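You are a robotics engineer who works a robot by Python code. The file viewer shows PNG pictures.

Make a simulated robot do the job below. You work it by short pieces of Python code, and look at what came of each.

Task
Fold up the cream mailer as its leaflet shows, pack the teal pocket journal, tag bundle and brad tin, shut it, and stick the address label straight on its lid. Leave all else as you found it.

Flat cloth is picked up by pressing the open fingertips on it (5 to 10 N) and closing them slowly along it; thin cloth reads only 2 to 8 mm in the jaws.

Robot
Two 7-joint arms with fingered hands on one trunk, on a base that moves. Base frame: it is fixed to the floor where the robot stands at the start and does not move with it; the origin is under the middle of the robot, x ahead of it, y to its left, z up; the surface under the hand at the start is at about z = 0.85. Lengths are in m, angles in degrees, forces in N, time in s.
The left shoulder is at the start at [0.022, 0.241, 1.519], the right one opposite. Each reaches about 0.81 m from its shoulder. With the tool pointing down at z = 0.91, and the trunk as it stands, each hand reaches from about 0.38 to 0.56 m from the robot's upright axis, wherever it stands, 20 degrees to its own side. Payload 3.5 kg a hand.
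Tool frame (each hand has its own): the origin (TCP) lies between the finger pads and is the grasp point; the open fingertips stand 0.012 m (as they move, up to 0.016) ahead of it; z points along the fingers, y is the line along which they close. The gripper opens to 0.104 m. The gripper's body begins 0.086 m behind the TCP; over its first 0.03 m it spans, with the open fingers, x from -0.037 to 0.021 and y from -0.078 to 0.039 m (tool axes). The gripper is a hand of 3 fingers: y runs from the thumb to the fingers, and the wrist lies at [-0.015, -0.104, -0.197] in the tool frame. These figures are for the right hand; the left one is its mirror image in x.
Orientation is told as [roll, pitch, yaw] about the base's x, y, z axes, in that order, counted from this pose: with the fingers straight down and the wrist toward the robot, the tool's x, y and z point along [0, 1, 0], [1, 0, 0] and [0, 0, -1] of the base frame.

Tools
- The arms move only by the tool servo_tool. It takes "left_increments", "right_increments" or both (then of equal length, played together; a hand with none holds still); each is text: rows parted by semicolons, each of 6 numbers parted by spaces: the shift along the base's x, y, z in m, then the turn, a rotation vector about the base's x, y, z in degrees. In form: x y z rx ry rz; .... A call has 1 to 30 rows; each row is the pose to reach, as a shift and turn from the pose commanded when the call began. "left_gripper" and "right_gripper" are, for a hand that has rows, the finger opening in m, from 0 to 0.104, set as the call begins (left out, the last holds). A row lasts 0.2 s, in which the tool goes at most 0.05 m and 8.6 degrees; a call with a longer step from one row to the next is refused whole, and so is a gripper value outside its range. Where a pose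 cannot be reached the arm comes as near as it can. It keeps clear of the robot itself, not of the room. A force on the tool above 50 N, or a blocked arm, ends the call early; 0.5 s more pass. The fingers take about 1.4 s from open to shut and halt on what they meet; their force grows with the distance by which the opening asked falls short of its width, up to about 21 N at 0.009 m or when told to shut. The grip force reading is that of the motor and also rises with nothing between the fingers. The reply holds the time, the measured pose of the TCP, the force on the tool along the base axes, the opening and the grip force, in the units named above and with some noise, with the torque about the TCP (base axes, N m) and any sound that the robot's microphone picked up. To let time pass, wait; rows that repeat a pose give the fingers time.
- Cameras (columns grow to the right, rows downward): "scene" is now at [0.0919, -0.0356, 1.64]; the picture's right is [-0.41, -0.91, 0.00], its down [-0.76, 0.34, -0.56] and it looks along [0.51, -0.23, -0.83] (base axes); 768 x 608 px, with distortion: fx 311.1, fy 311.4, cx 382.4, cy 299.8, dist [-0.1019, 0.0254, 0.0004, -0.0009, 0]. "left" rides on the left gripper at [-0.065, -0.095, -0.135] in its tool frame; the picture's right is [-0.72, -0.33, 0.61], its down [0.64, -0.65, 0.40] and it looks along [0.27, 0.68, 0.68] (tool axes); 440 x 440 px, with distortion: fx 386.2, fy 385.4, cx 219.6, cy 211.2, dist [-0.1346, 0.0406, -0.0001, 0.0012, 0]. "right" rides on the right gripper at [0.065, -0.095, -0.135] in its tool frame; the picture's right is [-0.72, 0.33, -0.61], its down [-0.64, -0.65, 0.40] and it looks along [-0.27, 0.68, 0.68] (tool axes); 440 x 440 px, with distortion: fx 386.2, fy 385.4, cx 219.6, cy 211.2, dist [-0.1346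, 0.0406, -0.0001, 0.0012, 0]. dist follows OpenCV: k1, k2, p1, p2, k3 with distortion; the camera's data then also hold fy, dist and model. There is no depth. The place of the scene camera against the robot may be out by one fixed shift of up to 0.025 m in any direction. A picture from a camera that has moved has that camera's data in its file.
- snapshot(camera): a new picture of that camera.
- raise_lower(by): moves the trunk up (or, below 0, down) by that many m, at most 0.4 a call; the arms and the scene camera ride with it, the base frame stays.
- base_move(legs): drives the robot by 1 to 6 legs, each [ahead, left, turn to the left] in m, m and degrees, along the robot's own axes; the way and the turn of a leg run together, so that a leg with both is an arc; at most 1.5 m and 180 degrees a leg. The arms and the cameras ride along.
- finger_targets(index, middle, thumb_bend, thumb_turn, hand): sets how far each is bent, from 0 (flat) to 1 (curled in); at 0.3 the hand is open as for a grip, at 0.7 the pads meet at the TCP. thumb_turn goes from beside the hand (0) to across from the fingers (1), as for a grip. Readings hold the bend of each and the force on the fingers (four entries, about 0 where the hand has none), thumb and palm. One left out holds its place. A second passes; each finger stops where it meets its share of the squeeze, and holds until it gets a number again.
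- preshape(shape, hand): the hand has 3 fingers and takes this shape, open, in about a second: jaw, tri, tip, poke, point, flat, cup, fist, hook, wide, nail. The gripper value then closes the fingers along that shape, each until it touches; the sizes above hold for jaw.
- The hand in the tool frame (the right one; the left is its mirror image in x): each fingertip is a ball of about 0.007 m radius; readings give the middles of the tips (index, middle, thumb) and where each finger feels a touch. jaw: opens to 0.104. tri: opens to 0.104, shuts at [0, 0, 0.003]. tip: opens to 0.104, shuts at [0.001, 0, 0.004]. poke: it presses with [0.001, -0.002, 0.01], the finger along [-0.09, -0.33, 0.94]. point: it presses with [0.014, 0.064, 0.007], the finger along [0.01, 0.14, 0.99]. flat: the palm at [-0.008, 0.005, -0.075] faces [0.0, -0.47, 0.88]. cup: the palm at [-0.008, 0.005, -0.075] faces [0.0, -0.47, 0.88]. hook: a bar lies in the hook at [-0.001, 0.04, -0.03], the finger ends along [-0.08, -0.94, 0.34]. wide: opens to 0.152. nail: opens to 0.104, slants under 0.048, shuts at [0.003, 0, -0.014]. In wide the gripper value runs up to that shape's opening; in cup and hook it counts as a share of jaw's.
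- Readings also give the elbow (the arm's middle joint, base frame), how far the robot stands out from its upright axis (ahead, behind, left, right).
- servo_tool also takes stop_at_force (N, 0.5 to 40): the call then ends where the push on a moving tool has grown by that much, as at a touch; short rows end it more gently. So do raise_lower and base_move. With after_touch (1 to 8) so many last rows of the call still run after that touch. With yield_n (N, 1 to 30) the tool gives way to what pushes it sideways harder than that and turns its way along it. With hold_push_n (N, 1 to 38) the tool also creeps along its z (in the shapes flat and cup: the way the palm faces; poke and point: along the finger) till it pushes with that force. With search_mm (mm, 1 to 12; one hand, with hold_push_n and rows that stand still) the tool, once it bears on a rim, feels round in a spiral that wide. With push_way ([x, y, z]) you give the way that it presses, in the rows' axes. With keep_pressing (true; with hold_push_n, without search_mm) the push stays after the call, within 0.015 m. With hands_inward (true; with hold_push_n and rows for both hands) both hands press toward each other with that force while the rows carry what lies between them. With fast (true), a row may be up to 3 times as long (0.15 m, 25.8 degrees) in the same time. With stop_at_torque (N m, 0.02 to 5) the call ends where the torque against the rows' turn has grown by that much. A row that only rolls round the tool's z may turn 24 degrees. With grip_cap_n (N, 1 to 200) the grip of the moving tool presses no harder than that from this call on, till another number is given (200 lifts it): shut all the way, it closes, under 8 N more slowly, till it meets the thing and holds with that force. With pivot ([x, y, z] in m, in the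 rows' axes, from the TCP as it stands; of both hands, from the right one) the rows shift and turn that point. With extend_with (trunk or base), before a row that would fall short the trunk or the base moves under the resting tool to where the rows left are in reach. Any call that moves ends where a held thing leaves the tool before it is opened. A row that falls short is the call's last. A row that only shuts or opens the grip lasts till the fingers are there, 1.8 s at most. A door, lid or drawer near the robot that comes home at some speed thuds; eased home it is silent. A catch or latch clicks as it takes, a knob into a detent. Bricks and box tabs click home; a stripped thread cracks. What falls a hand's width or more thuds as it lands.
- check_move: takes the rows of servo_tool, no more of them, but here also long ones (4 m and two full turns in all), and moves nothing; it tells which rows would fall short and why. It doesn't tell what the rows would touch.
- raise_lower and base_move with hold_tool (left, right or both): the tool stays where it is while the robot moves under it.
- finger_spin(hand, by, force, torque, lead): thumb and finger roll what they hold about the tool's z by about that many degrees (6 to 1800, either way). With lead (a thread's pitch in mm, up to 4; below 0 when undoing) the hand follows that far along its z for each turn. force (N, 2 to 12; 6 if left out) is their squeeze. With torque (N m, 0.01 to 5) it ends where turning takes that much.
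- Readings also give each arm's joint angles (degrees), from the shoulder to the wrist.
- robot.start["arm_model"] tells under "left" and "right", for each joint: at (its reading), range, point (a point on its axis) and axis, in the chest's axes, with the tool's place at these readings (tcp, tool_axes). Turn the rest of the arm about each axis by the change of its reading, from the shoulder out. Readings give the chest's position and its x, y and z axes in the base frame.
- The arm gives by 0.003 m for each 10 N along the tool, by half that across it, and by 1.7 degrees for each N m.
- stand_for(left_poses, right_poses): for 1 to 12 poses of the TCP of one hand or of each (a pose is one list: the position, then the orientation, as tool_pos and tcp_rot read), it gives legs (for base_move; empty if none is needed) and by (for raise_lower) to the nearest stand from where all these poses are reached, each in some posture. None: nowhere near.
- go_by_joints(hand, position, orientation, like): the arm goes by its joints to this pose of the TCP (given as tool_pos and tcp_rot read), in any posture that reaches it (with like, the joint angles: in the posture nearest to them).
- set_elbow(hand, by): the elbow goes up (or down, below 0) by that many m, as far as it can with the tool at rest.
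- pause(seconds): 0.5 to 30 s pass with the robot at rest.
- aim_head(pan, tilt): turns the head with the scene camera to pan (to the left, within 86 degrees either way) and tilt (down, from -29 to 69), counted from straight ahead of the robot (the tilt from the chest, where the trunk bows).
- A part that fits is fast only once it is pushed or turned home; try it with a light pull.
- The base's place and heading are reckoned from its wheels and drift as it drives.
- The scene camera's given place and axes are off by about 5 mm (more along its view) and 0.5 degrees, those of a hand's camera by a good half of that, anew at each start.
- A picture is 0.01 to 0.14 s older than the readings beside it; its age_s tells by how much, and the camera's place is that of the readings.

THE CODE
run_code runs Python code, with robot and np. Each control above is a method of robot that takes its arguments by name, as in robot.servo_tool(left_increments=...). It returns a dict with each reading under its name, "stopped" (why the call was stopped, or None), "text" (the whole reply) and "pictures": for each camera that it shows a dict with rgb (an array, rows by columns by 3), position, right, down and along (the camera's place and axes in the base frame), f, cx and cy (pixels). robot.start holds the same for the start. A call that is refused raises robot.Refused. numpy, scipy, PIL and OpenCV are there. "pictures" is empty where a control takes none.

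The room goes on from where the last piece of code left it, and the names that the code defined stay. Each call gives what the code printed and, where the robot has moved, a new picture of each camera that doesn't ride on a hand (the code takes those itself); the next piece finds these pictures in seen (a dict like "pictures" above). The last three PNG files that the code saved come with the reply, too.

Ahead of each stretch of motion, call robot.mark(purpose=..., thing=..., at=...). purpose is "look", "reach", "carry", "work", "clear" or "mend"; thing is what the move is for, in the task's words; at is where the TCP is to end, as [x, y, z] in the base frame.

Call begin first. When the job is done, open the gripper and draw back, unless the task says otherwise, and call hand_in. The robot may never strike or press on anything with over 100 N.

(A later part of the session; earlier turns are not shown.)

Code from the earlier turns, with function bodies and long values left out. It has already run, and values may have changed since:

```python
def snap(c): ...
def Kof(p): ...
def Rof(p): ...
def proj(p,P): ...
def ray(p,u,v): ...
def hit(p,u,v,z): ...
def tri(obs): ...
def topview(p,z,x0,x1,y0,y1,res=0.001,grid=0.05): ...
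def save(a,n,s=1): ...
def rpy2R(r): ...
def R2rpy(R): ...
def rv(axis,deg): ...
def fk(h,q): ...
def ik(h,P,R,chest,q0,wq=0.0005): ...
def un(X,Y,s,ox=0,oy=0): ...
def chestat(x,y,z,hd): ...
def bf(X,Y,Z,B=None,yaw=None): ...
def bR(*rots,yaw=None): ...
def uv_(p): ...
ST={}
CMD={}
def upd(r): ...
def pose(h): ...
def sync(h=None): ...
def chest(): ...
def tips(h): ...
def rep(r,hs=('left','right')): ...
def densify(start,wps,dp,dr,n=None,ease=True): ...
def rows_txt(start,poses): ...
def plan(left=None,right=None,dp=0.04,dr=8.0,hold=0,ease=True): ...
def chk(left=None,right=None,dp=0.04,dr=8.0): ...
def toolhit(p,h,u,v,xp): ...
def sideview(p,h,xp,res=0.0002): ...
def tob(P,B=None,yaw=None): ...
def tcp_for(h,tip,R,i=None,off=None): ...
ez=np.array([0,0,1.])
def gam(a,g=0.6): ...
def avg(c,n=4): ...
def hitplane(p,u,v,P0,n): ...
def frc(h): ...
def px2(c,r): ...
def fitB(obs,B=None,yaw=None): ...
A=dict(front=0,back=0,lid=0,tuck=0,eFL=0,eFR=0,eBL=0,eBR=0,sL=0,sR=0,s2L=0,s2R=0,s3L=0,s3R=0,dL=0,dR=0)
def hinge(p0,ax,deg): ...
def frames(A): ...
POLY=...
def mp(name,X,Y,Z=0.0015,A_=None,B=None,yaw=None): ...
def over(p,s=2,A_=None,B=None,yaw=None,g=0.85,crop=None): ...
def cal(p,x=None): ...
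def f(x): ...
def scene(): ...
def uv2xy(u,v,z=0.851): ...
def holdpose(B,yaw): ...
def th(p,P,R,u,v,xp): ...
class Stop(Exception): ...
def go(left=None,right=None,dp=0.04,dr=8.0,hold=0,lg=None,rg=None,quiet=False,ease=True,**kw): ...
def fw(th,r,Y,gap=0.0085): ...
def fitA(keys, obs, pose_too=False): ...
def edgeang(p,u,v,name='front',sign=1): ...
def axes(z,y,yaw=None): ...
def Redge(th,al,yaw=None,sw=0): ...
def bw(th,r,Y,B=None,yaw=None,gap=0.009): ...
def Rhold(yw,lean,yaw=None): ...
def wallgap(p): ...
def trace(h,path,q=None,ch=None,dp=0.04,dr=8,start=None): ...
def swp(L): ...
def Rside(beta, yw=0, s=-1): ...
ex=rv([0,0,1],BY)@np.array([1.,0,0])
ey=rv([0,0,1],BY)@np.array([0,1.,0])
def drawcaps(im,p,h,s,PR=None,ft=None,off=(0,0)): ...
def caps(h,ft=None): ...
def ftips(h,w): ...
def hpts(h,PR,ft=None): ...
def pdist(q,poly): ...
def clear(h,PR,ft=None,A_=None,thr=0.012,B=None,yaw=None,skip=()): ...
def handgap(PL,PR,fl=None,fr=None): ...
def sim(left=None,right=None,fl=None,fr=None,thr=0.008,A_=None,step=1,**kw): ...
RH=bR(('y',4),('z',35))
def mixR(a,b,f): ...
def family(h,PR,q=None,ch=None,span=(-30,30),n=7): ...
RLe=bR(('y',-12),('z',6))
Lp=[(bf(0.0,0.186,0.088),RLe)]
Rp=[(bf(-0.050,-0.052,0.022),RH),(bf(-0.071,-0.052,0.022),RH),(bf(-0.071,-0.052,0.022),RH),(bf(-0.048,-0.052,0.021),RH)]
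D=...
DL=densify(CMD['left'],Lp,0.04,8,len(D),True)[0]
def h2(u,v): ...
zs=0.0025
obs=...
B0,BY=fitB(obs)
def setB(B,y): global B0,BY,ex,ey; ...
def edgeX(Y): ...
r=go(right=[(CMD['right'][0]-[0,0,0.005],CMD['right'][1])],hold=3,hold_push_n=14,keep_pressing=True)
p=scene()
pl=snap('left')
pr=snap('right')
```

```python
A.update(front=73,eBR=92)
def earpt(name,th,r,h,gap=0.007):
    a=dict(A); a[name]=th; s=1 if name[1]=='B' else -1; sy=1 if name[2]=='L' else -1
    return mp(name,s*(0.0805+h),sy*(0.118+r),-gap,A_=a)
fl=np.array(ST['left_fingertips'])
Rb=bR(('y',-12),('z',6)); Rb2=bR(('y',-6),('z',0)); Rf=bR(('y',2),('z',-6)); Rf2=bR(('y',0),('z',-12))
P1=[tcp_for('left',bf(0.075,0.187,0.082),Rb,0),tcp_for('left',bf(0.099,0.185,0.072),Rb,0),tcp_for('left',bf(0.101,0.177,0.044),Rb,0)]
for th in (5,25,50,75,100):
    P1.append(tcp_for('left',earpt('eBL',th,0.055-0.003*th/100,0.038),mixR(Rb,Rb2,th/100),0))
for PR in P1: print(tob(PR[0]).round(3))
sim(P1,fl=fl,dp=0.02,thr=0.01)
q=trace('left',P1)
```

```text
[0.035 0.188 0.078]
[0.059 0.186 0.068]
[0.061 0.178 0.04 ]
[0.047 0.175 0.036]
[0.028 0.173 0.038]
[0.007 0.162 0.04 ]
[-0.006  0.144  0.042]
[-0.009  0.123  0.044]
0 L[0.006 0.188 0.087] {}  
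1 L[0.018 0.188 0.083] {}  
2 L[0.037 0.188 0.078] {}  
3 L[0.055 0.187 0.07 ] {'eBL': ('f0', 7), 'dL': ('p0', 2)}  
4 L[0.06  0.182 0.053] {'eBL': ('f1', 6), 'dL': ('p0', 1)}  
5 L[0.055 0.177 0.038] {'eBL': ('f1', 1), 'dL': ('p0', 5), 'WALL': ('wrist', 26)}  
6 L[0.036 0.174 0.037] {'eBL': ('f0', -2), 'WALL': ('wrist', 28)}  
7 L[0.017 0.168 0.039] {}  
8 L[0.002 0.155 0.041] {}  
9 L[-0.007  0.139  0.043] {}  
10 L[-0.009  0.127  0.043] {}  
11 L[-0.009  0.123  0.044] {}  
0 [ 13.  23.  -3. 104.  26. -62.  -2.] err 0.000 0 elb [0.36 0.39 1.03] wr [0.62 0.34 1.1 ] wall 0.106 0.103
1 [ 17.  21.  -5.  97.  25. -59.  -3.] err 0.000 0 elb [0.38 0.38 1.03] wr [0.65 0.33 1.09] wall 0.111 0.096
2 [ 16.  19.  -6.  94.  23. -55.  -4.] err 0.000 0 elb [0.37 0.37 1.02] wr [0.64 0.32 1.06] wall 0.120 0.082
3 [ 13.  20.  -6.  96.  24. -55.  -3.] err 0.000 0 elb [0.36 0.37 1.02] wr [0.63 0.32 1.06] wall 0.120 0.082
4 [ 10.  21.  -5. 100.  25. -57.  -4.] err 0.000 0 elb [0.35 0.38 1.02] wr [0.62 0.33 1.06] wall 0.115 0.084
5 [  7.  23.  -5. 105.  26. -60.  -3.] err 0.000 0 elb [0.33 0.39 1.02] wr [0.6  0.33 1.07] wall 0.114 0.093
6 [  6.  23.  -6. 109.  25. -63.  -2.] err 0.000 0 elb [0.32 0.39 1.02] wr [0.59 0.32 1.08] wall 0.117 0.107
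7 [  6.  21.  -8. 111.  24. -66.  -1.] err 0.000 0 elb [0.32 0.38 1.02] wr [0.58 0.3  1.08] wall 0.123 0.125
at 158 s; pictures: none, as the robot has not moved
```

```python
P2=[(bf(-0.025,0.155,0.062),Rb2),tcp_for('left',bf(-0.095,0.178,0.080),Rf,2),tcp_for('left',bf(-0.114,0.178,0.072),Rf,2),tcp_for('left',bf(-0.112,0.173,0.042),Rf,2)]
for th in (5,25,50,75,100,118,131):
    P2.append(tcp_for('left',earpt('eFL',th,0.054-0.002*th/131,0.038-0.008*th/131),mixR(Rf,Rf2,th/131),2))
def earang(name,P,rad=0.007):
    best=min(np.arange(0,170,0.5),key=lambda th:abs((np.linalg.inv(frames({**A,name:th})[name])@np.r_[tob(P),1])[2]+rad))
    q=np.linalg.inv(frames({**A,name:best})[name])@np.r_[tob(P),1]; return best,q[:2].round(3)
for PR in P2: print(tob(PR[0]).round(3),'idx',earang('eBL',PR[0]+PR[1]@fl[0]),'mid',earang('eBL',PR[0]+PR[1]@fl[1]))
sv=CMD['left']; CMD['left']=P1[-1]
sim(P2,fl=fl,dp=0.02,thr=0.01,A_={**A,'eBL':70})
q2=trace('left',P2,q=q); CMD['left']=sv
```

```text
[-0.025  0.155  0.062] idx (np.float64(72.0), array([0.136, 0.194])) mid (np.float64(61.0), array([0.136, 0.202]))
[-0.054  0.174  0.082] idx (np.float64(69.5), array([0.148, 0.229])) mid (np.float64(62.0), array([0.148, 0.235]))
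[-0.073  0.174  0.074] idx (np.float64(72.5), array([0.138, 0.246])) mid (np.float64(65.5), array([0.139, 0.251]))
[-0.071  0.169  0.044] idx (np.float64(74.0), array([0.109, 0.24 ])) mid (np.float64(67.0), array([0.109, 0.245]))
[-0.054  0.168  0.038] idx (np.float64(72.0), array([0.104, 0.224])) mid (np.float64(63.5), array([0.105, 0.229]))
[-0.036  0.165  0.043] idx (np.float64(70.5), array([0.11 , 0.206])) mid (np.float64(61.0), array([0.111, 0.212]))
[-0.016  0.153  0.047] idx (np.float64(76.0), array([0.117, 0.183])) mid (np.float64(62.5), array([0.117, 0.189]))
[-0.003  0.134  0.05 ] idx (np.float64(96.0), array([0.121, 0.165])) mid (np.float64(76.5), array([0.121, 0.167]))
[0.001 0.11  0.05 ] idx (np.float64(125.0), array([0.121, 0.166])) mid (np.float64(108.0), array([0.122, 0.158]))
[-0.001  0.093  0.049] idx (np.float64(137.0), array([0.12 , 0.178])) mid (np.float64(126.5), array([0.12 , 0.166]))
[-0.006  0.082  0.046] idx (np.float64(140.5), array([0.117, 0.189])) mid (np.float64(133.0), array([0.118, 0.176]))
0 L[-0.011  0.125  0.045] {'eBL': ('f1', -9)}  
1 L[-0.014  0.132  0.049] {'eBL': ('f1', -5)}  
2 L[-0.02   0.144  0.056] {'eBL': ('f0', -6)}  
3 L[-0.029  0.158  0.065] {'eBL': ('f0', 0)}  
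4 L[-0.043  0.167  0.074] {'eFL': ('t2', 8)}  
5 L[-0.059  0.174  0.08 ] {'eFL': ('t2', 5)}  
6 L[-0.073  0.173  0.07 ] {'eFL': ('t2', 6)}  
7 L[-0.072  0.17   0.05 ] {'eFL': ('t2', 3)}  
8 L[-0.059  0.169  0.04 ] {'eFL': ('t1', -10)}  
9 L[-0.04   0.166  0.042] {'eFL': ('t2', 2), 'eBL': ('f0', 4)}  
10 L[-0.023  0.157  0.046] {'eBL': ('f0', -5)}  
11 L[-0.01   0.143  0.049] {'eBL': ('f0', -3)}  
12 L[-0.002  0.126  0.05 ] {'eBL': ('f1', -6)}  
13 L[0.001 0.107 0.05 ] {}  
14 L[-0.002  0.093  0.048] {}  
15 L[-0.005  0.085  0.047] {}  
16 L[-0.006  0.082  0.046] {}  
0 [  4.  26.  -3. 113.  30. -67.  -3.] err 0.000 0 elb [0.32 0.41 1.03] wr [0.58 0.33 1.1 ] wall 0.102 0.112
1 [  7.  33.  -2. 114.  40. -78.  -6.] err 0.000 0 elb [0.34 0.44 1.05] wr [0.59 0.36 1.13] wall 0.073 0.102
2 [  3.  34.   1. 116.  41. -76.  -7.] err 0.000 0 elb [0.32 0.44 1.05] wr [0.57 0.37 1.13] wall 0.075 0.102
3 [  1.  32.  -1. 113.  38. -72.  -9.] err 0.000 0 elb [0.31 0.43 1.04] wr [0.57 0.36 1.1 ] wall 0.083 0.095
4 [  5.  31.  -3. 109.  38. -71. -10.] err 0.000 0 elb [0.32 0.43 1.04] wr [0.59 0.36 1.09] wall 0.084 0.091
5 [  9.  30.  -5. 107.  38. -72. -10.] err 0.000 0 elb [0.34 0.42 1.04] wr [0.6  0.35 1.09] wall 0.084 0.094
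6 [ 12.  28.  -8. 105.  36. -73. -10.] err 0.000 0 elb [0.36 0.41 1.04] wr [0.62 0.33 1.1 ] wall 0.089 0.104
7 [ 14.  26. -10. 104.  34. -73.  -9.] err 0.000 0 elb [0.37 0.4  1.03] wr [0.62 0.31 1.1 ] wall 0.096 0.117
8 [ 15.  24. -12. 106.  32. -74.  -8.] err 0.000 0 elb [0.37 0.39 1.03] wr [0.62 0.29 1.1 ] wall 0.104 0.132
9 [ 14.  23. -14. 107.  30. -74.  -7.] err 0.000 0 elb [0.36 0.38 1.03] wr [0.61 0.28 1.1 ] wall 0.110 0.143
10 [ 12.  22. -14. 109.  29. -73.  -7.] err 0.000 0 elb [0.36 0.38 1.02] wr [0.6  0.27 1.09] wall 0.114 0.150
at 158 s; pictures: none, as the robot has not moved
```

```python
Rf=bR(('y',1),('z',-2)); Rf2=bR(('y',0),('z',-4))
P2=[(bf(-0.025,0.155,0.062),Rb2),tcp_for('left',bf(-0.095,0.178,0.081),Rf,2),tcp_for('left',bf(-0.115,0.178,0.073),Rf,2),tcp_for('left',bf(-0.113,0.173,0.042),Rf,2)]
for th in (5,25,50,75,100,118,131):
    P2.append(tcp_for('left',earpt('eFL',th,0.054-0.002*th/131,0.038-0.008*th/131),mixR(Rf,Rf2,th/131),2))
PR=P2[-1]; print(earang('eBL',PR[0]+PR[1]@fl[0]),handgap(PR,pose('right')))
robot.mark(purpose='work',thing='cream mailer left back ear',at=P1[-1][0].round(3).tolist())
r=go(P1,dp=0.02,dr=6)
pl=snap('left'); p=scene()
save(over(p,3,A_={**A,'eBL':100},crop=(150,170,500,450)),'s.png'); save(over(pl,2,A_={**A,'eBL':100}),'h.png')
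```

```text
(np.float64(135.5), array([0.117, 0.18 ])) ('cam', 'cam', 59)
   left_touch [[-0.0156, 0.0447, -0.0178], None, None]
   right_touch [[0.0088, 0.0362, 0.0129], None, None]
t 161.2 left [0.6916, 0.2407, 0.8944] [0.3, -5.6, -21.1] F [1.1, 1.8, -0.2] T [0.0, -0.02, 0.03] w 0.0656 ff [1.0, 0.0, 0.1, 0.0, 0.1, 0.0]
     q [5.4, 21.3, -7.5, 111.6, 23.0, -66.3, -0.8] elb [0.3229, 0.3857, 1.0119] wall 0.12
at 161 s; pictures: scene, s.png, h.png
```

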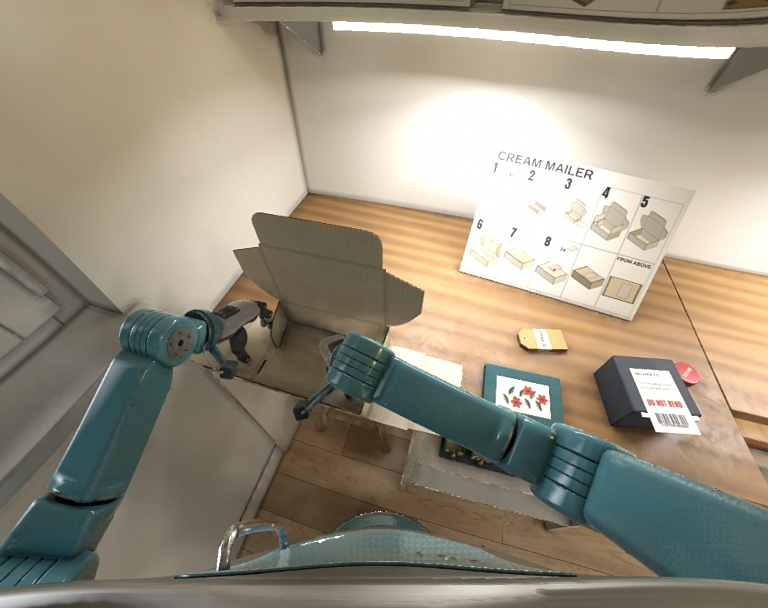

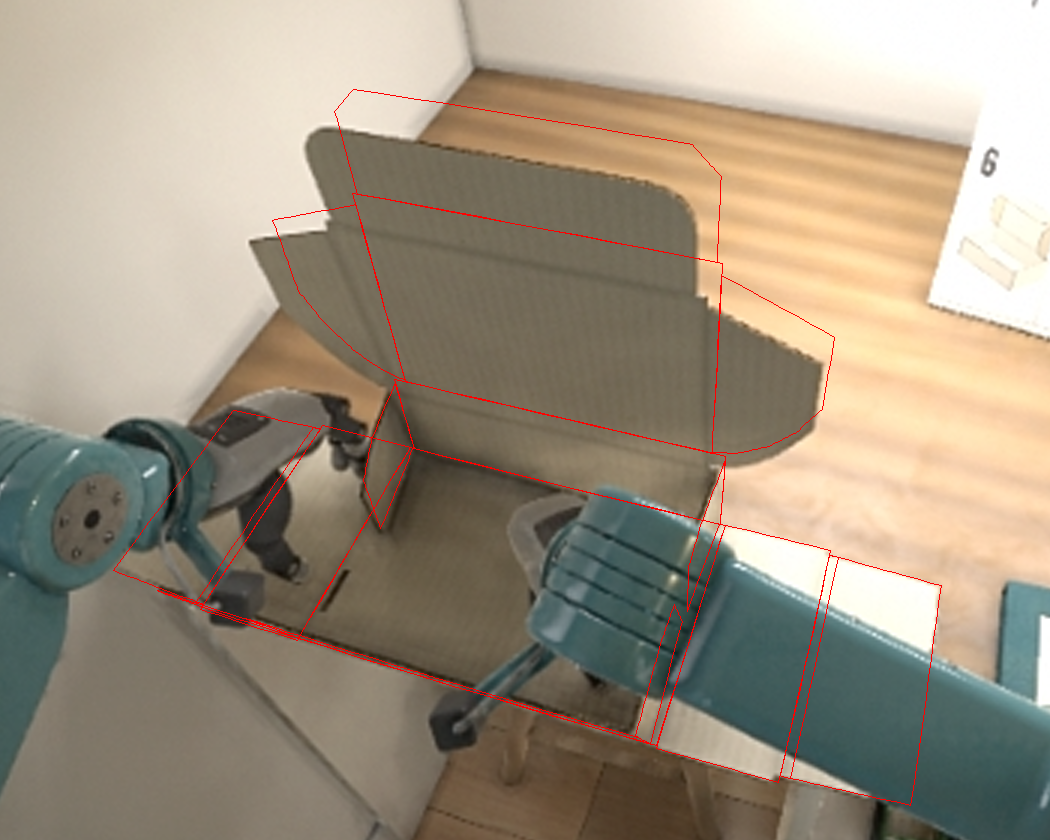

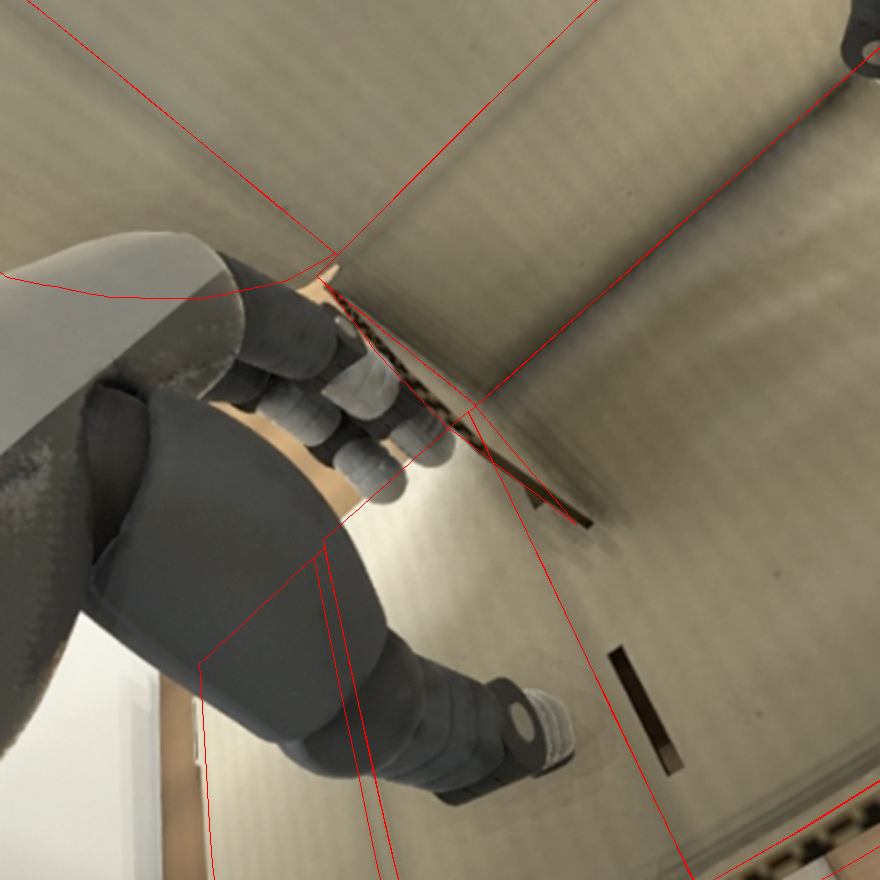

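```python
A.update(back=91)
robot.mark(purpose='work',thing='cream mailer left ears',at=P2[-1][0].round(3).tolist())
r=go(P2,dp=0.02,dr=6)
pl=snap('left'); p=scene(); pr=snap('right')
a={**A,'eBL':135,'eFL':131}
save(over(p,3,A_=a,crop=(150,170,500,450)),'s.png'); save(np.hstack([over(pl,2,A_=a),over(pr,2,A_=a)]),'h.png')
```

```text
left_touch [[-0.012, 0.0481, -0.0173], None, [-0.007, -0.0457, -0.0168]]
   right_touch [[0.0085, 0.0361, 0.0132], None, None]
t 165.3 left [0.6829, 0.2064, 0.8987] [0.5, 0.6, -25.1] F [0.9, 2.2, 1.6] T [-0.03, 0.03, 0.0] w 0.06 ff [0.8, 0.0, 0.0, 0.0, 0.9, 0.0]
     q [11.5, 20.8, -14.5, 110.9, 22.2, -75.3, 1.7] elb [0.3545, 0.3737, 1.0185] wall 0.12
at 165 s; pictures: scene, s.png, h.png
```

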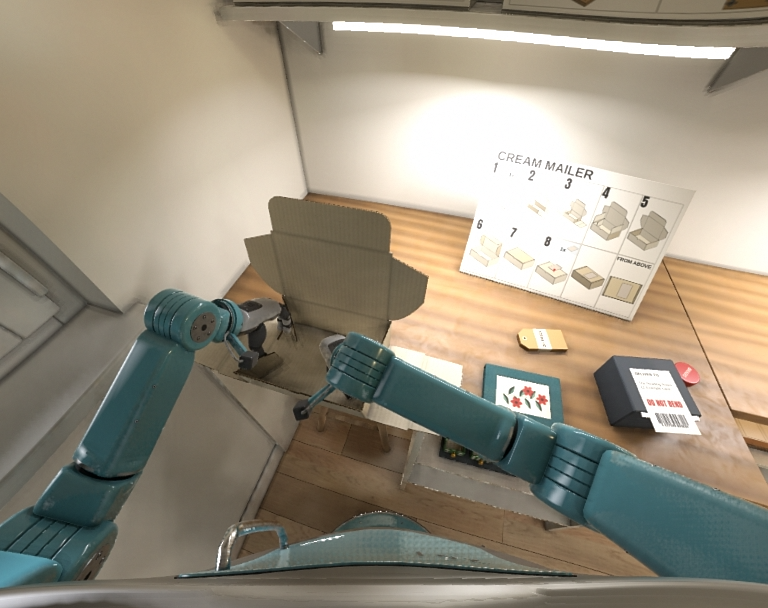

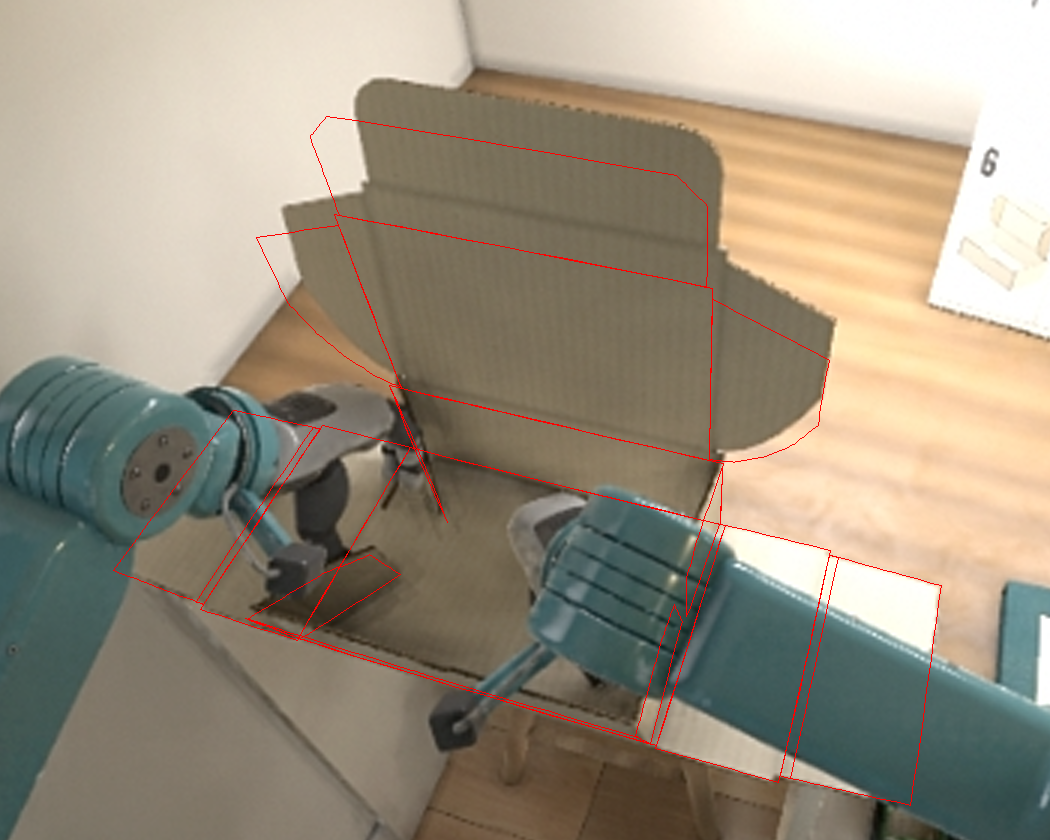

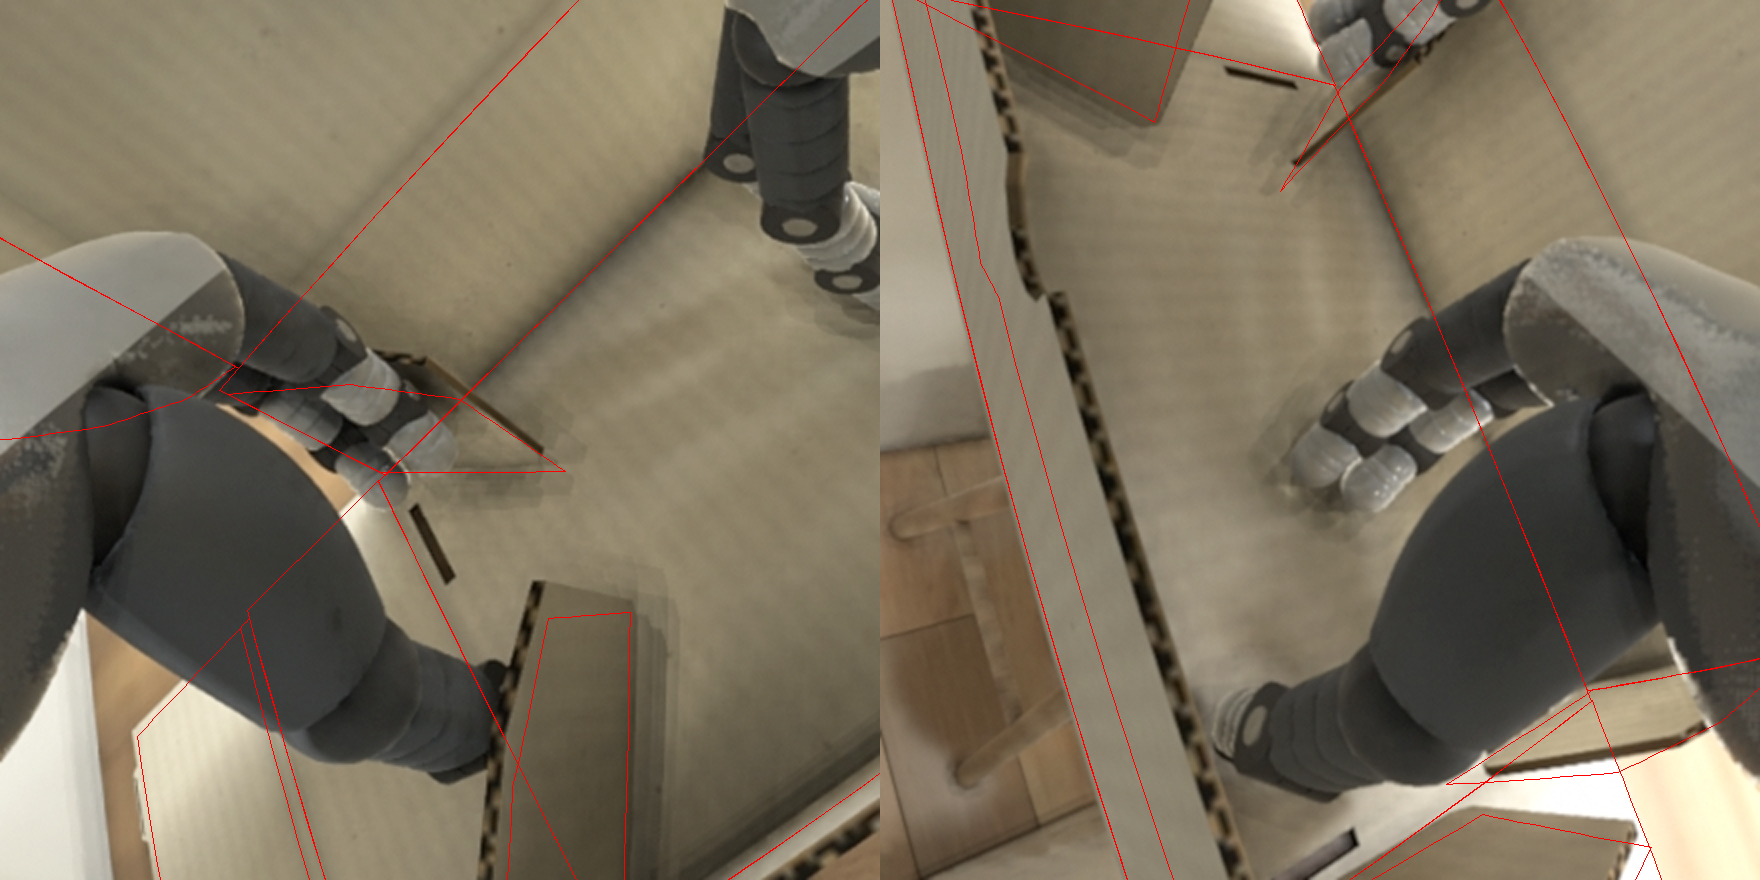

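```python
obs=[(pl,'eFL',(-0.136,0.193),h2(537,581)),(pl,'eFL',(-0.084,0.193),h2(634,600)),(pl,'eBL',(0.135,0.193),h2(427,359)),(pl,'eBL',(0.083,0.193),h2(541,452)),
     (pr,'eFL',(-0.084,0.193),h2(1158,125)),(pr,'eBL',(0.083,0.193),h2(1296,163)),(pr,'front',(-0.1545,-0.011),h2(1055,293)),(pr,'front',(-0.1545,0.011),h2(1012,148))]
A.update(eFL=130,eBL=130,back=85)
a,_,_=fitA(['front','back','eFL','eBL'],obs)
A.update(front=77,back=86,eFL=90,eBL=92)
fl=np.array(ftips('left',0.066))
def sidept(side,th,r,X,gap=0.007):
    s=1 if side=='L' else -1
    return mp('s'+side,X,s*(0.1215+r),-gap,A_={**A,'s'+side:th})
def Rlift(pitch,roll,yw=0): return bR(('y',-pitch),('z',yw),('x',roll))
print(tob(B0+Rlift(62,30)@np.array([0,1,0])))
Q1=[(bf(-0.006,0.125,0.048),Rf2),(bf(-0.012,0.16,0.06),Rlift(8,0)),(bf(-0.06,0.185,0.06),Rlift(35,0)),
    tcp_for('left',bf(-0.105,0.186,0.0),Rlift(56,0),off=fl[2]),tcp_for('left',bf(-0.097,0.185,-0.019),Rlift(62,0),off=fl[2]),tcp_for('left',bf(-0.067,0.184,-0.018),Rlift(62,0),off=fl[2])]
sim(Q1,fl=fl,dp=0.025,dr=7,thr=0.012)
q=trace('left',Q1)
Q2=[]
for th in (0,15,30,45,60,75,88):
    R=Rlift(62,32*th/88); PR=tcp_for('left',sidept('L',th,0.060,-0.067+min(th,30)/30*0.009),R,off=fl[2]); Q2.append(PR)
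    print(th,tob(PR[0]).round(3),clear('left',PR,fl,{**A,'sL':th},0.015),handgap(PR,pose('right'),fl))
q=trace('left',Q2,q=q,start=Q1[-1])
```

```text
fit {'front': np.float64(78.5005), 'back': np.float64(80.4303), 'eFL': np.float64(129.9278), 'eBL': np.float64(134.5682)} res [-0.8  6.5 -2.2  5.5 -4.1  0.1  2.3  3.1 -2.5  3.4  1.3  4.5 -0.3 -2.5
  1.8 -0.2]
[ 0.46947156 -0.4414738   0.76465505]
0 L[-0.006  0.092  0.047] {'eBL': ('f1', 7)}  
1 L[-0.006  0.104  0.047] {'eFL': ('t1', 0), 'eBL': ('f1', -5)}  
2 L[-0.006  0.125  0.048] {'eFL': ('t1', -1), 'eBL': ('f0', -9)}  
3 L[-0.01   0.148  0.056] {}  
4 L[-0.018  0.163  0.06 ] {}  
5 L[-0.03  0.17  0.06] {'WALL': ('wrist', 25)}  
6 L[-0.043  0.176  0.06 ] {'WALL': ('wrist', 5)}  
7 L[-0.055  0.182  0.06 ] {'WALL': ('wrist', -11)}  
8 L[-0.065  0.185  0.055] {'WALL': ('wrist', -15)}  
9 L[-0.073  0.186  0.047] {'WALL': ('wrist', -9)}  
10 L[-0.081  0.186  0.039] {'WALL': ('wrist', 20)}  
11 L[-0.082  0.185  0.024] {}  
12 L[-0.067  0.185  0.019] {'sL': ('t2', 9)}  
13 L[-0.055  0.184  0.02 ] {'sL': ('t1', 3), 's2L': ('t2', 9)}  
14 L[-0.051  0.184  0.02 ] {'sL': ('t1', -1), 's2L': ('t1', 7), 's3L': ('t1', 12), 'TABLE': ('t2', 8)}  
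0 [ 12.  24. -11. 108.  28. -73.  -2.] err 0.000 0 elb [0.36 0.39 1.03] wr [0.61 0.3  1.1 ] wall 0.103 0.127
1 [  6.  26.  -4. 111.  31. -64.  -3.] err 0.000 0 elb [0.33 0.41 1.03] wr [0.59 0.34 1.09] wall 0.099 0.104
2 [-20.  37.   1. 112.  51. -13. -18.] err 0.000 0 elb [0.22 0.47 1.06] wr [0.49 0.4  1.01] wall 0.093 0.045
3 [-19.  46. -20.  92.  40.  37.  -3.] err 0.000 0 elb [0.24 0.49 1.08] wr [0.44 0.42 0.91] wall 0.086 0.082
4 [-13.  41. -25.  81.  35.  48.   1.] err 0.000 0 elb [0.25 0.47 1.06] wr [0.45 0.42 0.87] wall 0.080 0.101
5 [ -8.  40. -26.  79.  35.  45.   1.] err 0.000 0 elb [0.27 0.46 1.05] wr [0.47 0.41 0.87] wall 0.077 0.102
0 [-0.051  0.182  0.031] {'sL': ('t2', -9), 's2L': ('t2', 6), 's3L': ('t2', 12), 'TABLE': ('t2', 8)} ('f0', 'p0', 179)
15 [-0.046  0.178  0.046] {'sL': ('t2', -9), 's2L': ('t1', 4), 's3L': ('t1', 10), 'TABLE': ('t2', 6)} ('f0', 'p0', 173)
30 [-0.042  0.171  0.061] {'sL': ('t2', -8), 's2L': ('t1', 1), 's3L': ('t1', 7)} ('f0', 'p0', 164)
45 [-0.042  0.159  0.074] {'sL': ('t2', -8), 's2L': ('t1', -1), 's3L': ('t1', 5), 'WALL': ('wrist', 28)} ('p0', 'p0', 152)
60 [-0.042  0.145  0.084] {'front': ('t0', 14), 'eFL': ('t0', 15), 'sL': ('t1', -9), 's2L': ('t1', -3), 's3L': ('t1', 2)} ('p0', 'palm', 135)
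75 [-0.042  0.128  0.091] {'front': ('t0', 5), 'eFL': ('t1', 6), 'sL': ('t1', -11), 's2L': ('t1', -5), 's3L': ('t1', 0)} ('p0', 'palm', 115)
88 [-0.042  0.112  0.093] {'front': ('t1', 1), 'eFL': ('t1', -5), 'sL': ('t1', -9), 's2L': ('t1', -5), 's3L': ('t1', -2)} ('p0', 'palm', 97)
0 [ -9.  40. -25.  82.  36.  43.  -0.] err 0.000 0 elb [0.27 0.47 1.06] wr [0.47 0.4  0.88] wall 0.077 0.104
1 [-11.  41. -22.  87.  35.  40.  -6.] err 0.000 0 elb [0.26 0.47 1.06] wr [0.48 0.4  0.9 ] wall 0.078 0.096
2 [-13.  40. -20.  92.  34.  35. -12.] err 0.000 0 elb [0.25 0.47 1.06] wr [0.48 0.39 0.92] wall 0.081 0.088
3 [-15.  39. -17.  97.  33.  32. -18.] err 0.000 0 elb [0.24 0.47 1.06] wr [0.47 0.38 0.93] wall 0.085 0.087
4 [-17.  37. -15. 101.  31.  28. -24.] err 0.000 0 elb [0.23 0.46 1.06] wr [0.47 0.37 0.94] wall 0.092 0.094
5 [-18.  35. -14. 105.  28.  24. -29.] err 0.000 0 elb [0.22 0.45 1.05] wr [0.46 0.35 0.95] wall 0.100 0.109
6 [-19.  33. -14. 107.  25.  22. -34.] err 0.000 0 elb [0.22 0.44 1.05] wr [0.46 0.33 0.95] wall 0.111 0.123
at 165 s; pictures: none, as the robot has not moved
```

```python
def touch(h,PR,ft,panels,A_,n,parts=None):
    # shift pose along n until the hand just touches the panels
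    P,R=PR; n=np.array(n)
    def dmin(s):
        N,Q,Rr=hpts(h,(P+n*s,R),ft); m=np.array([parts is None or k in parts for k in N]); Qb=(Q[m]-B0)@rv([0,0,1],BY); F=frames(A_); out=1
        for k in panels:
            Fi=np.linalg.inv(F[k]); q=Qb@Fi[:3,:3].T+Fi[:3,3]; out=min(out,(pdist(q,POLY[k])-Rr[m]).min())
        return out
    s=-0.03
    while dmin(s)>0.0003 and s<0.03: s+=0.0005
    return (P+n*s,R)
PI=80
Q1=[(bf(-0.006,0.125,0.048),Rf2),(bf(-0.012,0.158,0.058),Rlift(6,0,4)),(bf(-0.04,0.172,0.058),Rlift(26,0,14)),(bf(-0.085,0.178,0.045),Rlift(52,0,12)),
    tcp_for('left',bf(-0.105,0.184,-0.016),Rlift(PI-4,0,3),off=fl[2]),tcp_for('left',bf(-0.066,0.184,-0.017),Rlift(PI,0),off=fl[2])]
sim(Q1,fl=fl,dp=0.025,dr=7,thr=0.012)
q=trace('left',Q1)
Q2=[]
for th in (0,15,30,45,60,75,89):
    R=Rlift(PI,28*th/89); PR=tcp_for('left',sidept('L',th,0.060,-0.066+min(th,30)/30*0.003),R,off=fl[2]); a={**A,'sL':th}
    PR=touch('left',PR,fl,['sL','s2L','s3L'],a,-ey*np.sin(np.radians(th))+ez*np.cos(np.radians(th)),('t0','t1','t2')); Q2.append(PR)
    print(th,tob(PR[0]+R@fl[2]).round(3),clear('left',PR,fl,a,0.015),clear('left',PR,fl,a,0.03,skip=[k for k in POLY if k not in('s3L',)]),handgap(PR,pose('right'),fl))
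q=trace('left',Q2,q=q,start=Q1[-1])
```

```text
0 L[-0.006  0.091  0.047] {'eBL': ('f1', 8)}  
1 L[-0.006  0.101  0.047] {'eFL': ('t1', 4), 'eBL': ('f1', -2)}  
2 L[-0.006  0.117  0.048] {'eFL': ('t1', -9), 'eBL': ('f0', -1)}  
3 L[-0.008  0.138  0.052] {'eFL': ('t1', 10), 'eBL': ('f0', 6)}  
4 L[-0.013  0.159  0.058] {}  
5 L[-0.022  0.163  0.058] {}  
6 L[-0.03   0.167  0.058] {}  
7 L[-0.039  0.172  0.058] {}  
8 L[-0.051  0.173  0.055] {}  
9 L[-0.062  0.175  0.052] {}  
10 L[-0.074  0.177  0.048] {}  
11 L[-0.085  0.178  0.044] {}  
12 L[-0.089  0.18   0.039] {}  
13 L[-0.092  0.182  0.033] {}  
14 L[-0.096  0.183  0.028] {}  
15 L[-0.091  0.184  0.024] {}  
16 L[-0.075  0.184  0.024] {'sL': ('t2', 8)}  
17 L[-0.065  0.184  0.024] {'sL': ('t2', 6), 's2L': ('t2', 12), 'TABLE': ('t2', 10)}  
18 L[-0.062  0.184  0.024] {'sL': ('t1', 5), 's2L': ('t2', 11), 'TABLE': ('t2', 7)}  
0 [ 12.  24. -11. 108.  28. -73.  -2.] err 0.000 0 elb [0.36 0.39 1.03] wr [0.61 0.3  1.1 ] wall 0.103 0.127
1 [  6.  24.  -4. 111.  25. -67.   1.] err 0.000 0 elb [0.33 0.4  1.02] wr [0.59 0.32 1.09] wall 0.106 0.113
2 [-13.  16.   4. 118.  14. -39.   3.] err 0.000 0 elb [0.23 0.37 1.01] wr [0.51 0.33 1.04] wall 0.169 0.105
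3 [-27.  21.   2. 104.  17.  15.   3.] err 0.000 0 elb [0.17 0.4  1.04] wr [0.43 0.37 0.94] wall 0.166 0.108
4 [-13.  24.  -8.  67.  11.  65.  14.] err 0.000 0 elb [0.24 0.4  1.02] wr [0.43 0.41 0.82] wall 0.133 0.113
5 [ -2.  23. -12.  54.   9.  73.  17.] err 0.000 0 elb [0.29 0.39 1.01] wr [0.47 0.41 0.81] wall 0.129 0.102
0 [-0.066  0.182 -0.011] {'sL': ('t2', 0), 's2L': ('t2', 9), 's3L': ('t2', 14), 'TABLE': ('t2', 7)} {'s3L': ('t2', 14), 'TABLE': ('t2', 7)} ('f0', 'p0', 184)
15 [-0.064  0.183  0.004] {'sL': ('t1', 0), 's2L': ('t2', 9), 's3L': ('t1', 14), 'TABLE': ('t2', 6)} {'s3L': ('t1', 14), 'TABLE': ('t2', 6)} ('f0', 'p0', 181)
30 [-0.063  0.18   0.02 ] {'sL': ('t1', 0), 's2L': ('t1', 8), 's3L': ('t1', 13)} {'s3L': ('t1', 13), 'TABLE': ('t2', 15)} ('f0', 'p0', 173)
45 [-0.063  0.173  0.034] {'sL': ('t1', 0), 's2L': ('t1', 8), 's3L': ('t1', 12)} {'s3L': ('t1', 12), 'TABLE': ('t2', 29)} ('f0', 'p0', 162)
60 [-0.063  0.163  0.047] {'sL': ('t1', 0), 's2L': ('t1', 7), 's3L': ('t1', 11)} {'s3L': ('t1', 11)} ('f0', 'p0', 148)
75 [-0.063  0.149  0.056] {'front': ('t0', 11), 'eFL': ('t0', 12), 'sL': ('t1', 0), 's2L': ('t1', 7), 's3L': ('t1', 11)} {'s3L': ('t1', 11)} ('f0', 'p0', 130)
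89 [-0.063  0.134  0.061] {'front': ('t1', -1), 'eFL': ('t1', 0), 'sL': ('t1', 0), 's2L': ('t1', 6), 's3L': ('f1', 9)} {'s3L': ('f1', 9)} ('f0', 'palm', 112)
0 [ -3.  23. -11.  57.   9.  71.  16.] err 0.000 0 elb [0.28 0.39 1.01] wr [0.47 0.4  0.81] wall 0.129 0.104
1 [ -6.  25. -10.  64.   8.  67.  13.] err 0.000 0 elb [0.27 0.4  1.02] wr [0.48 0.41 0.83] wall 0.124 0.101
2 [-8. 26. -9. 70.  6. 64. 10.] err 0.000 0 elb [0.26 0.41 1.02] wr [0.48 0.41 0.85] wall 0.121 0.101
3 [-11.  27.  -8.  76.   4.  60.   6.] err 0.000 0 elb [0.25 0.41 1.03] wr [0.48 0.4  0.86] wall 0.120 0.106
4 [-13.  27.  -8.  82.   2.  57.   2.] err 0.000 0 elb [0.24 0.42 1.03] wr [0.47 0.39 0.88] wall 0.123 0.115
5 [-15.  27.  -8.  87.  -0.  54.  -2.] err 0.000 0 elb [0.23 0.42 1.03] wr [0.47 0.38 0.89] wall 0.126 0.116
6 [-16.  26.  -8.  90.  -3.  51.  -5.] err 0.000 0 elb [0.22 0.41 1.03] wr [0.46 0.37 0.89] wall 0.131 0.120
at 165 s; pictures: none, as the robot has not moved
```

```python
robot.mark(purpose='reach',thing='cream mailer left side wall',at=Q1[-1][0].round(3).tolist())
Q1a=Q1[:-1]+[tcp_for('left',bf(-0.092,0.184,-0.017),Rlift(PI,0),off=fl[2])]
r=go(Q1a,dp=0.028,dr=7.5)
print(ST['left_fingertips'],tob(tips('left')[2]))
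pl=snap('left'); p=scene(); pr=snap('right')
save(over(p,3,crop=(150,170,500,450)),'s.png'); save(np.hstack([over(pl,2),over(pr,2)]),'h.png')
```

```text
right_touch [[0.0087, 0.0361, 0.0133], None, None]
t 169.5 left [0.6407, 0.3249, 0.8742] [0.6, -79.7, -21.3] F [0.7, 0.9, -0.2] T [0.0, -0.01, -0.02] w 0.0688 ff [0.0, 0.0, 0.0, 0.0, 0.0, 0.1]
     q [-6.8, 23.9, -11.0, 57.6, 10.2, 73.4, 15.6] elb [0.2652, 0.4003, 1.0168] wall 0.13
[[-0.0059, 0.0398, 0.0034], [0.0109, 0.0396, 0.0043], [0.0003, -0.0414, 0.003]] [-0.09423973  0.18438394 -0.01806866]
at 169 s; pictures: scene, s.png, h.png
```

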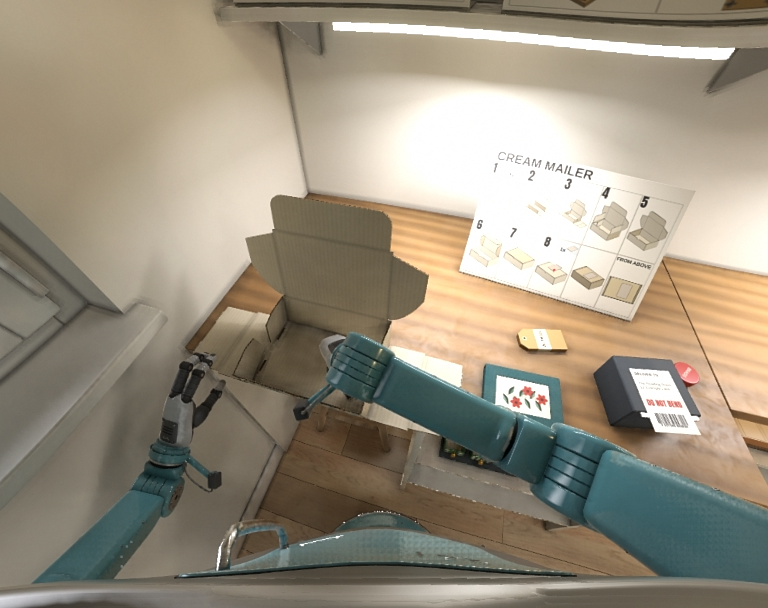

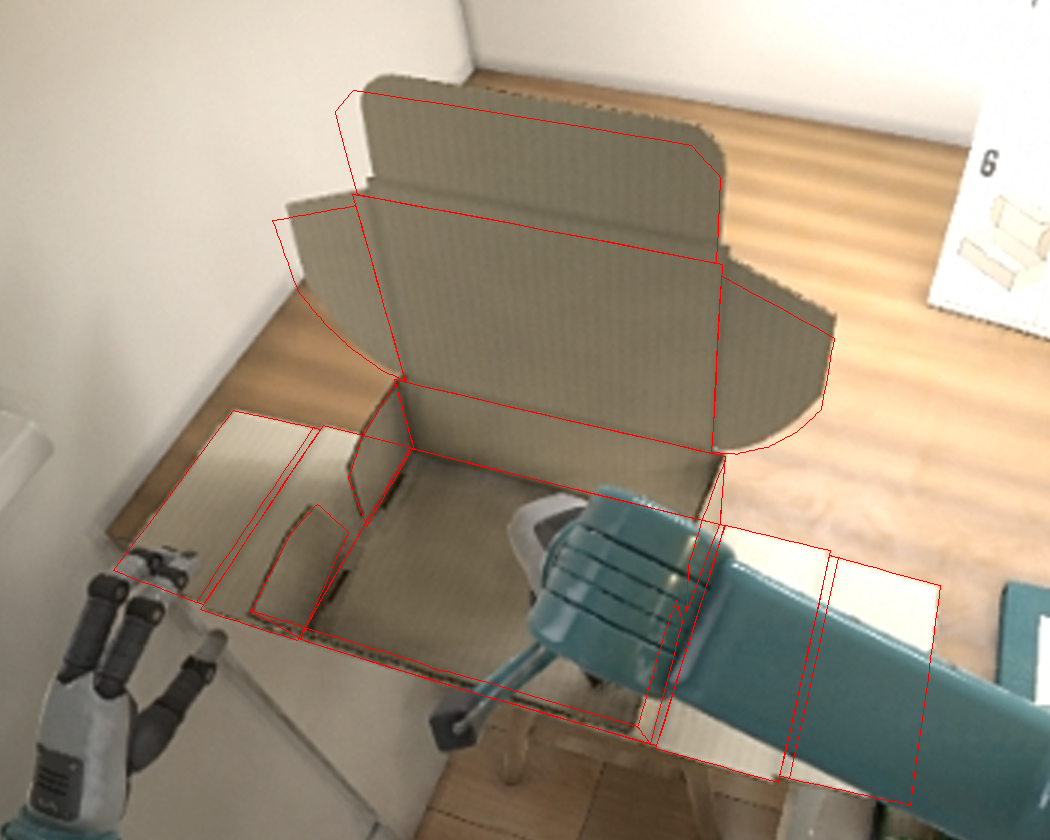

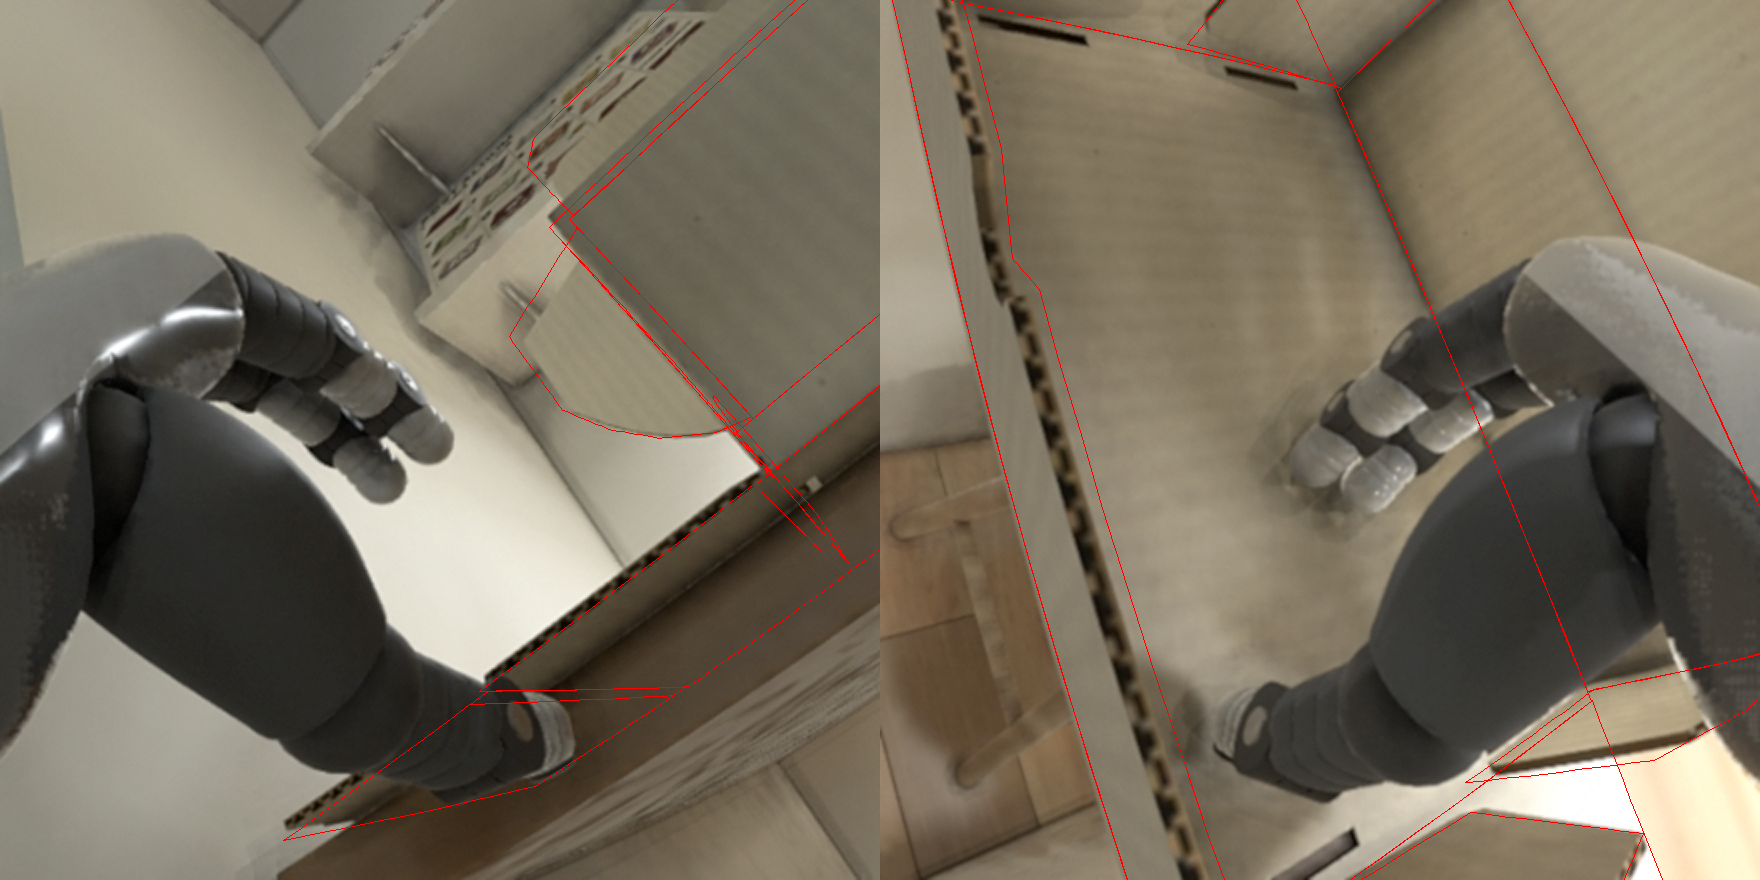

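```python
A.update(front=73,back=83,eFL=90,eBL=91)
for uv in [(530,686),(700,568),(870,457)]: print(tob(hit(pl,*h2(*uv),0.851)).round(3))
Q2=[tcp_for('left',bf(-0.066,0.184,-0.017),Rlift(PI,0),off=fl[2])]
for th in (0,15,30,45,60,75,86):
    R=Rlift(PI,25*th/86); PR=tcp_for('left',sidept('L',th,0.058,-0.066+min(th,30)/30*0.003),R,off=fl[2]); a={**A,'sL':th}
    PR=touch('left',PR,fl,['sL','s2L','s3L'],a,-ey*np.sin(np.radians(th))+ez*np.cos(np.radians(th)),('t0','t1','t2')); Q2.append(PR)
print(clear('left',PR,fl,a,0.015))
robot.mark(purpose='work',thing='cream mailer left side wall',at=Q2[-1][0].round(3).tolist())
r=go(Q2,dp=0.014,dr=5)
pl=snap('left'); p=scene(); pr=snap('right')
save(over(p,3,A_=a,crop=(150,170,500,450)),'s.png'); save(np.hstack([over(pl,2,A_=a),over(pr,2,A_=a)]),'h.png')
```

```text
[-0.066  0.192  0.   ]
[-0.061  0.143  0.   ]
[-0.046  0.098  0.   ]
{'front': ('t0', 1), 'eFL': ('t1', 2), 'sL': ('t1', 0), 's2L': ('t1', 8), 's3L': ('f1', 9)}
   left_touch [None, None, [-0.0041, -0.0367, -0.0032]]
   right_touch [[0.0089, 0.0373, 0.0127], None, None]
t 172.3 left [0.6453, 0.2541, 0.946] [69.9, -63.2, -88.5] F [0.6, 0.8, -1.2] T [0.0, -0.04, -0.03] w 0.0641 ff [0.0, 0.0, 0.1, 0.0, 1.6, 0.0]
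     q [-16.0, 26.0, -8.7, 88.5, 0.1, 52.8, -4.7] elb [0.2246, 0.416, 1.0306] wall 0.13
at 172 s; pictures: scene, s.png, h.png
```

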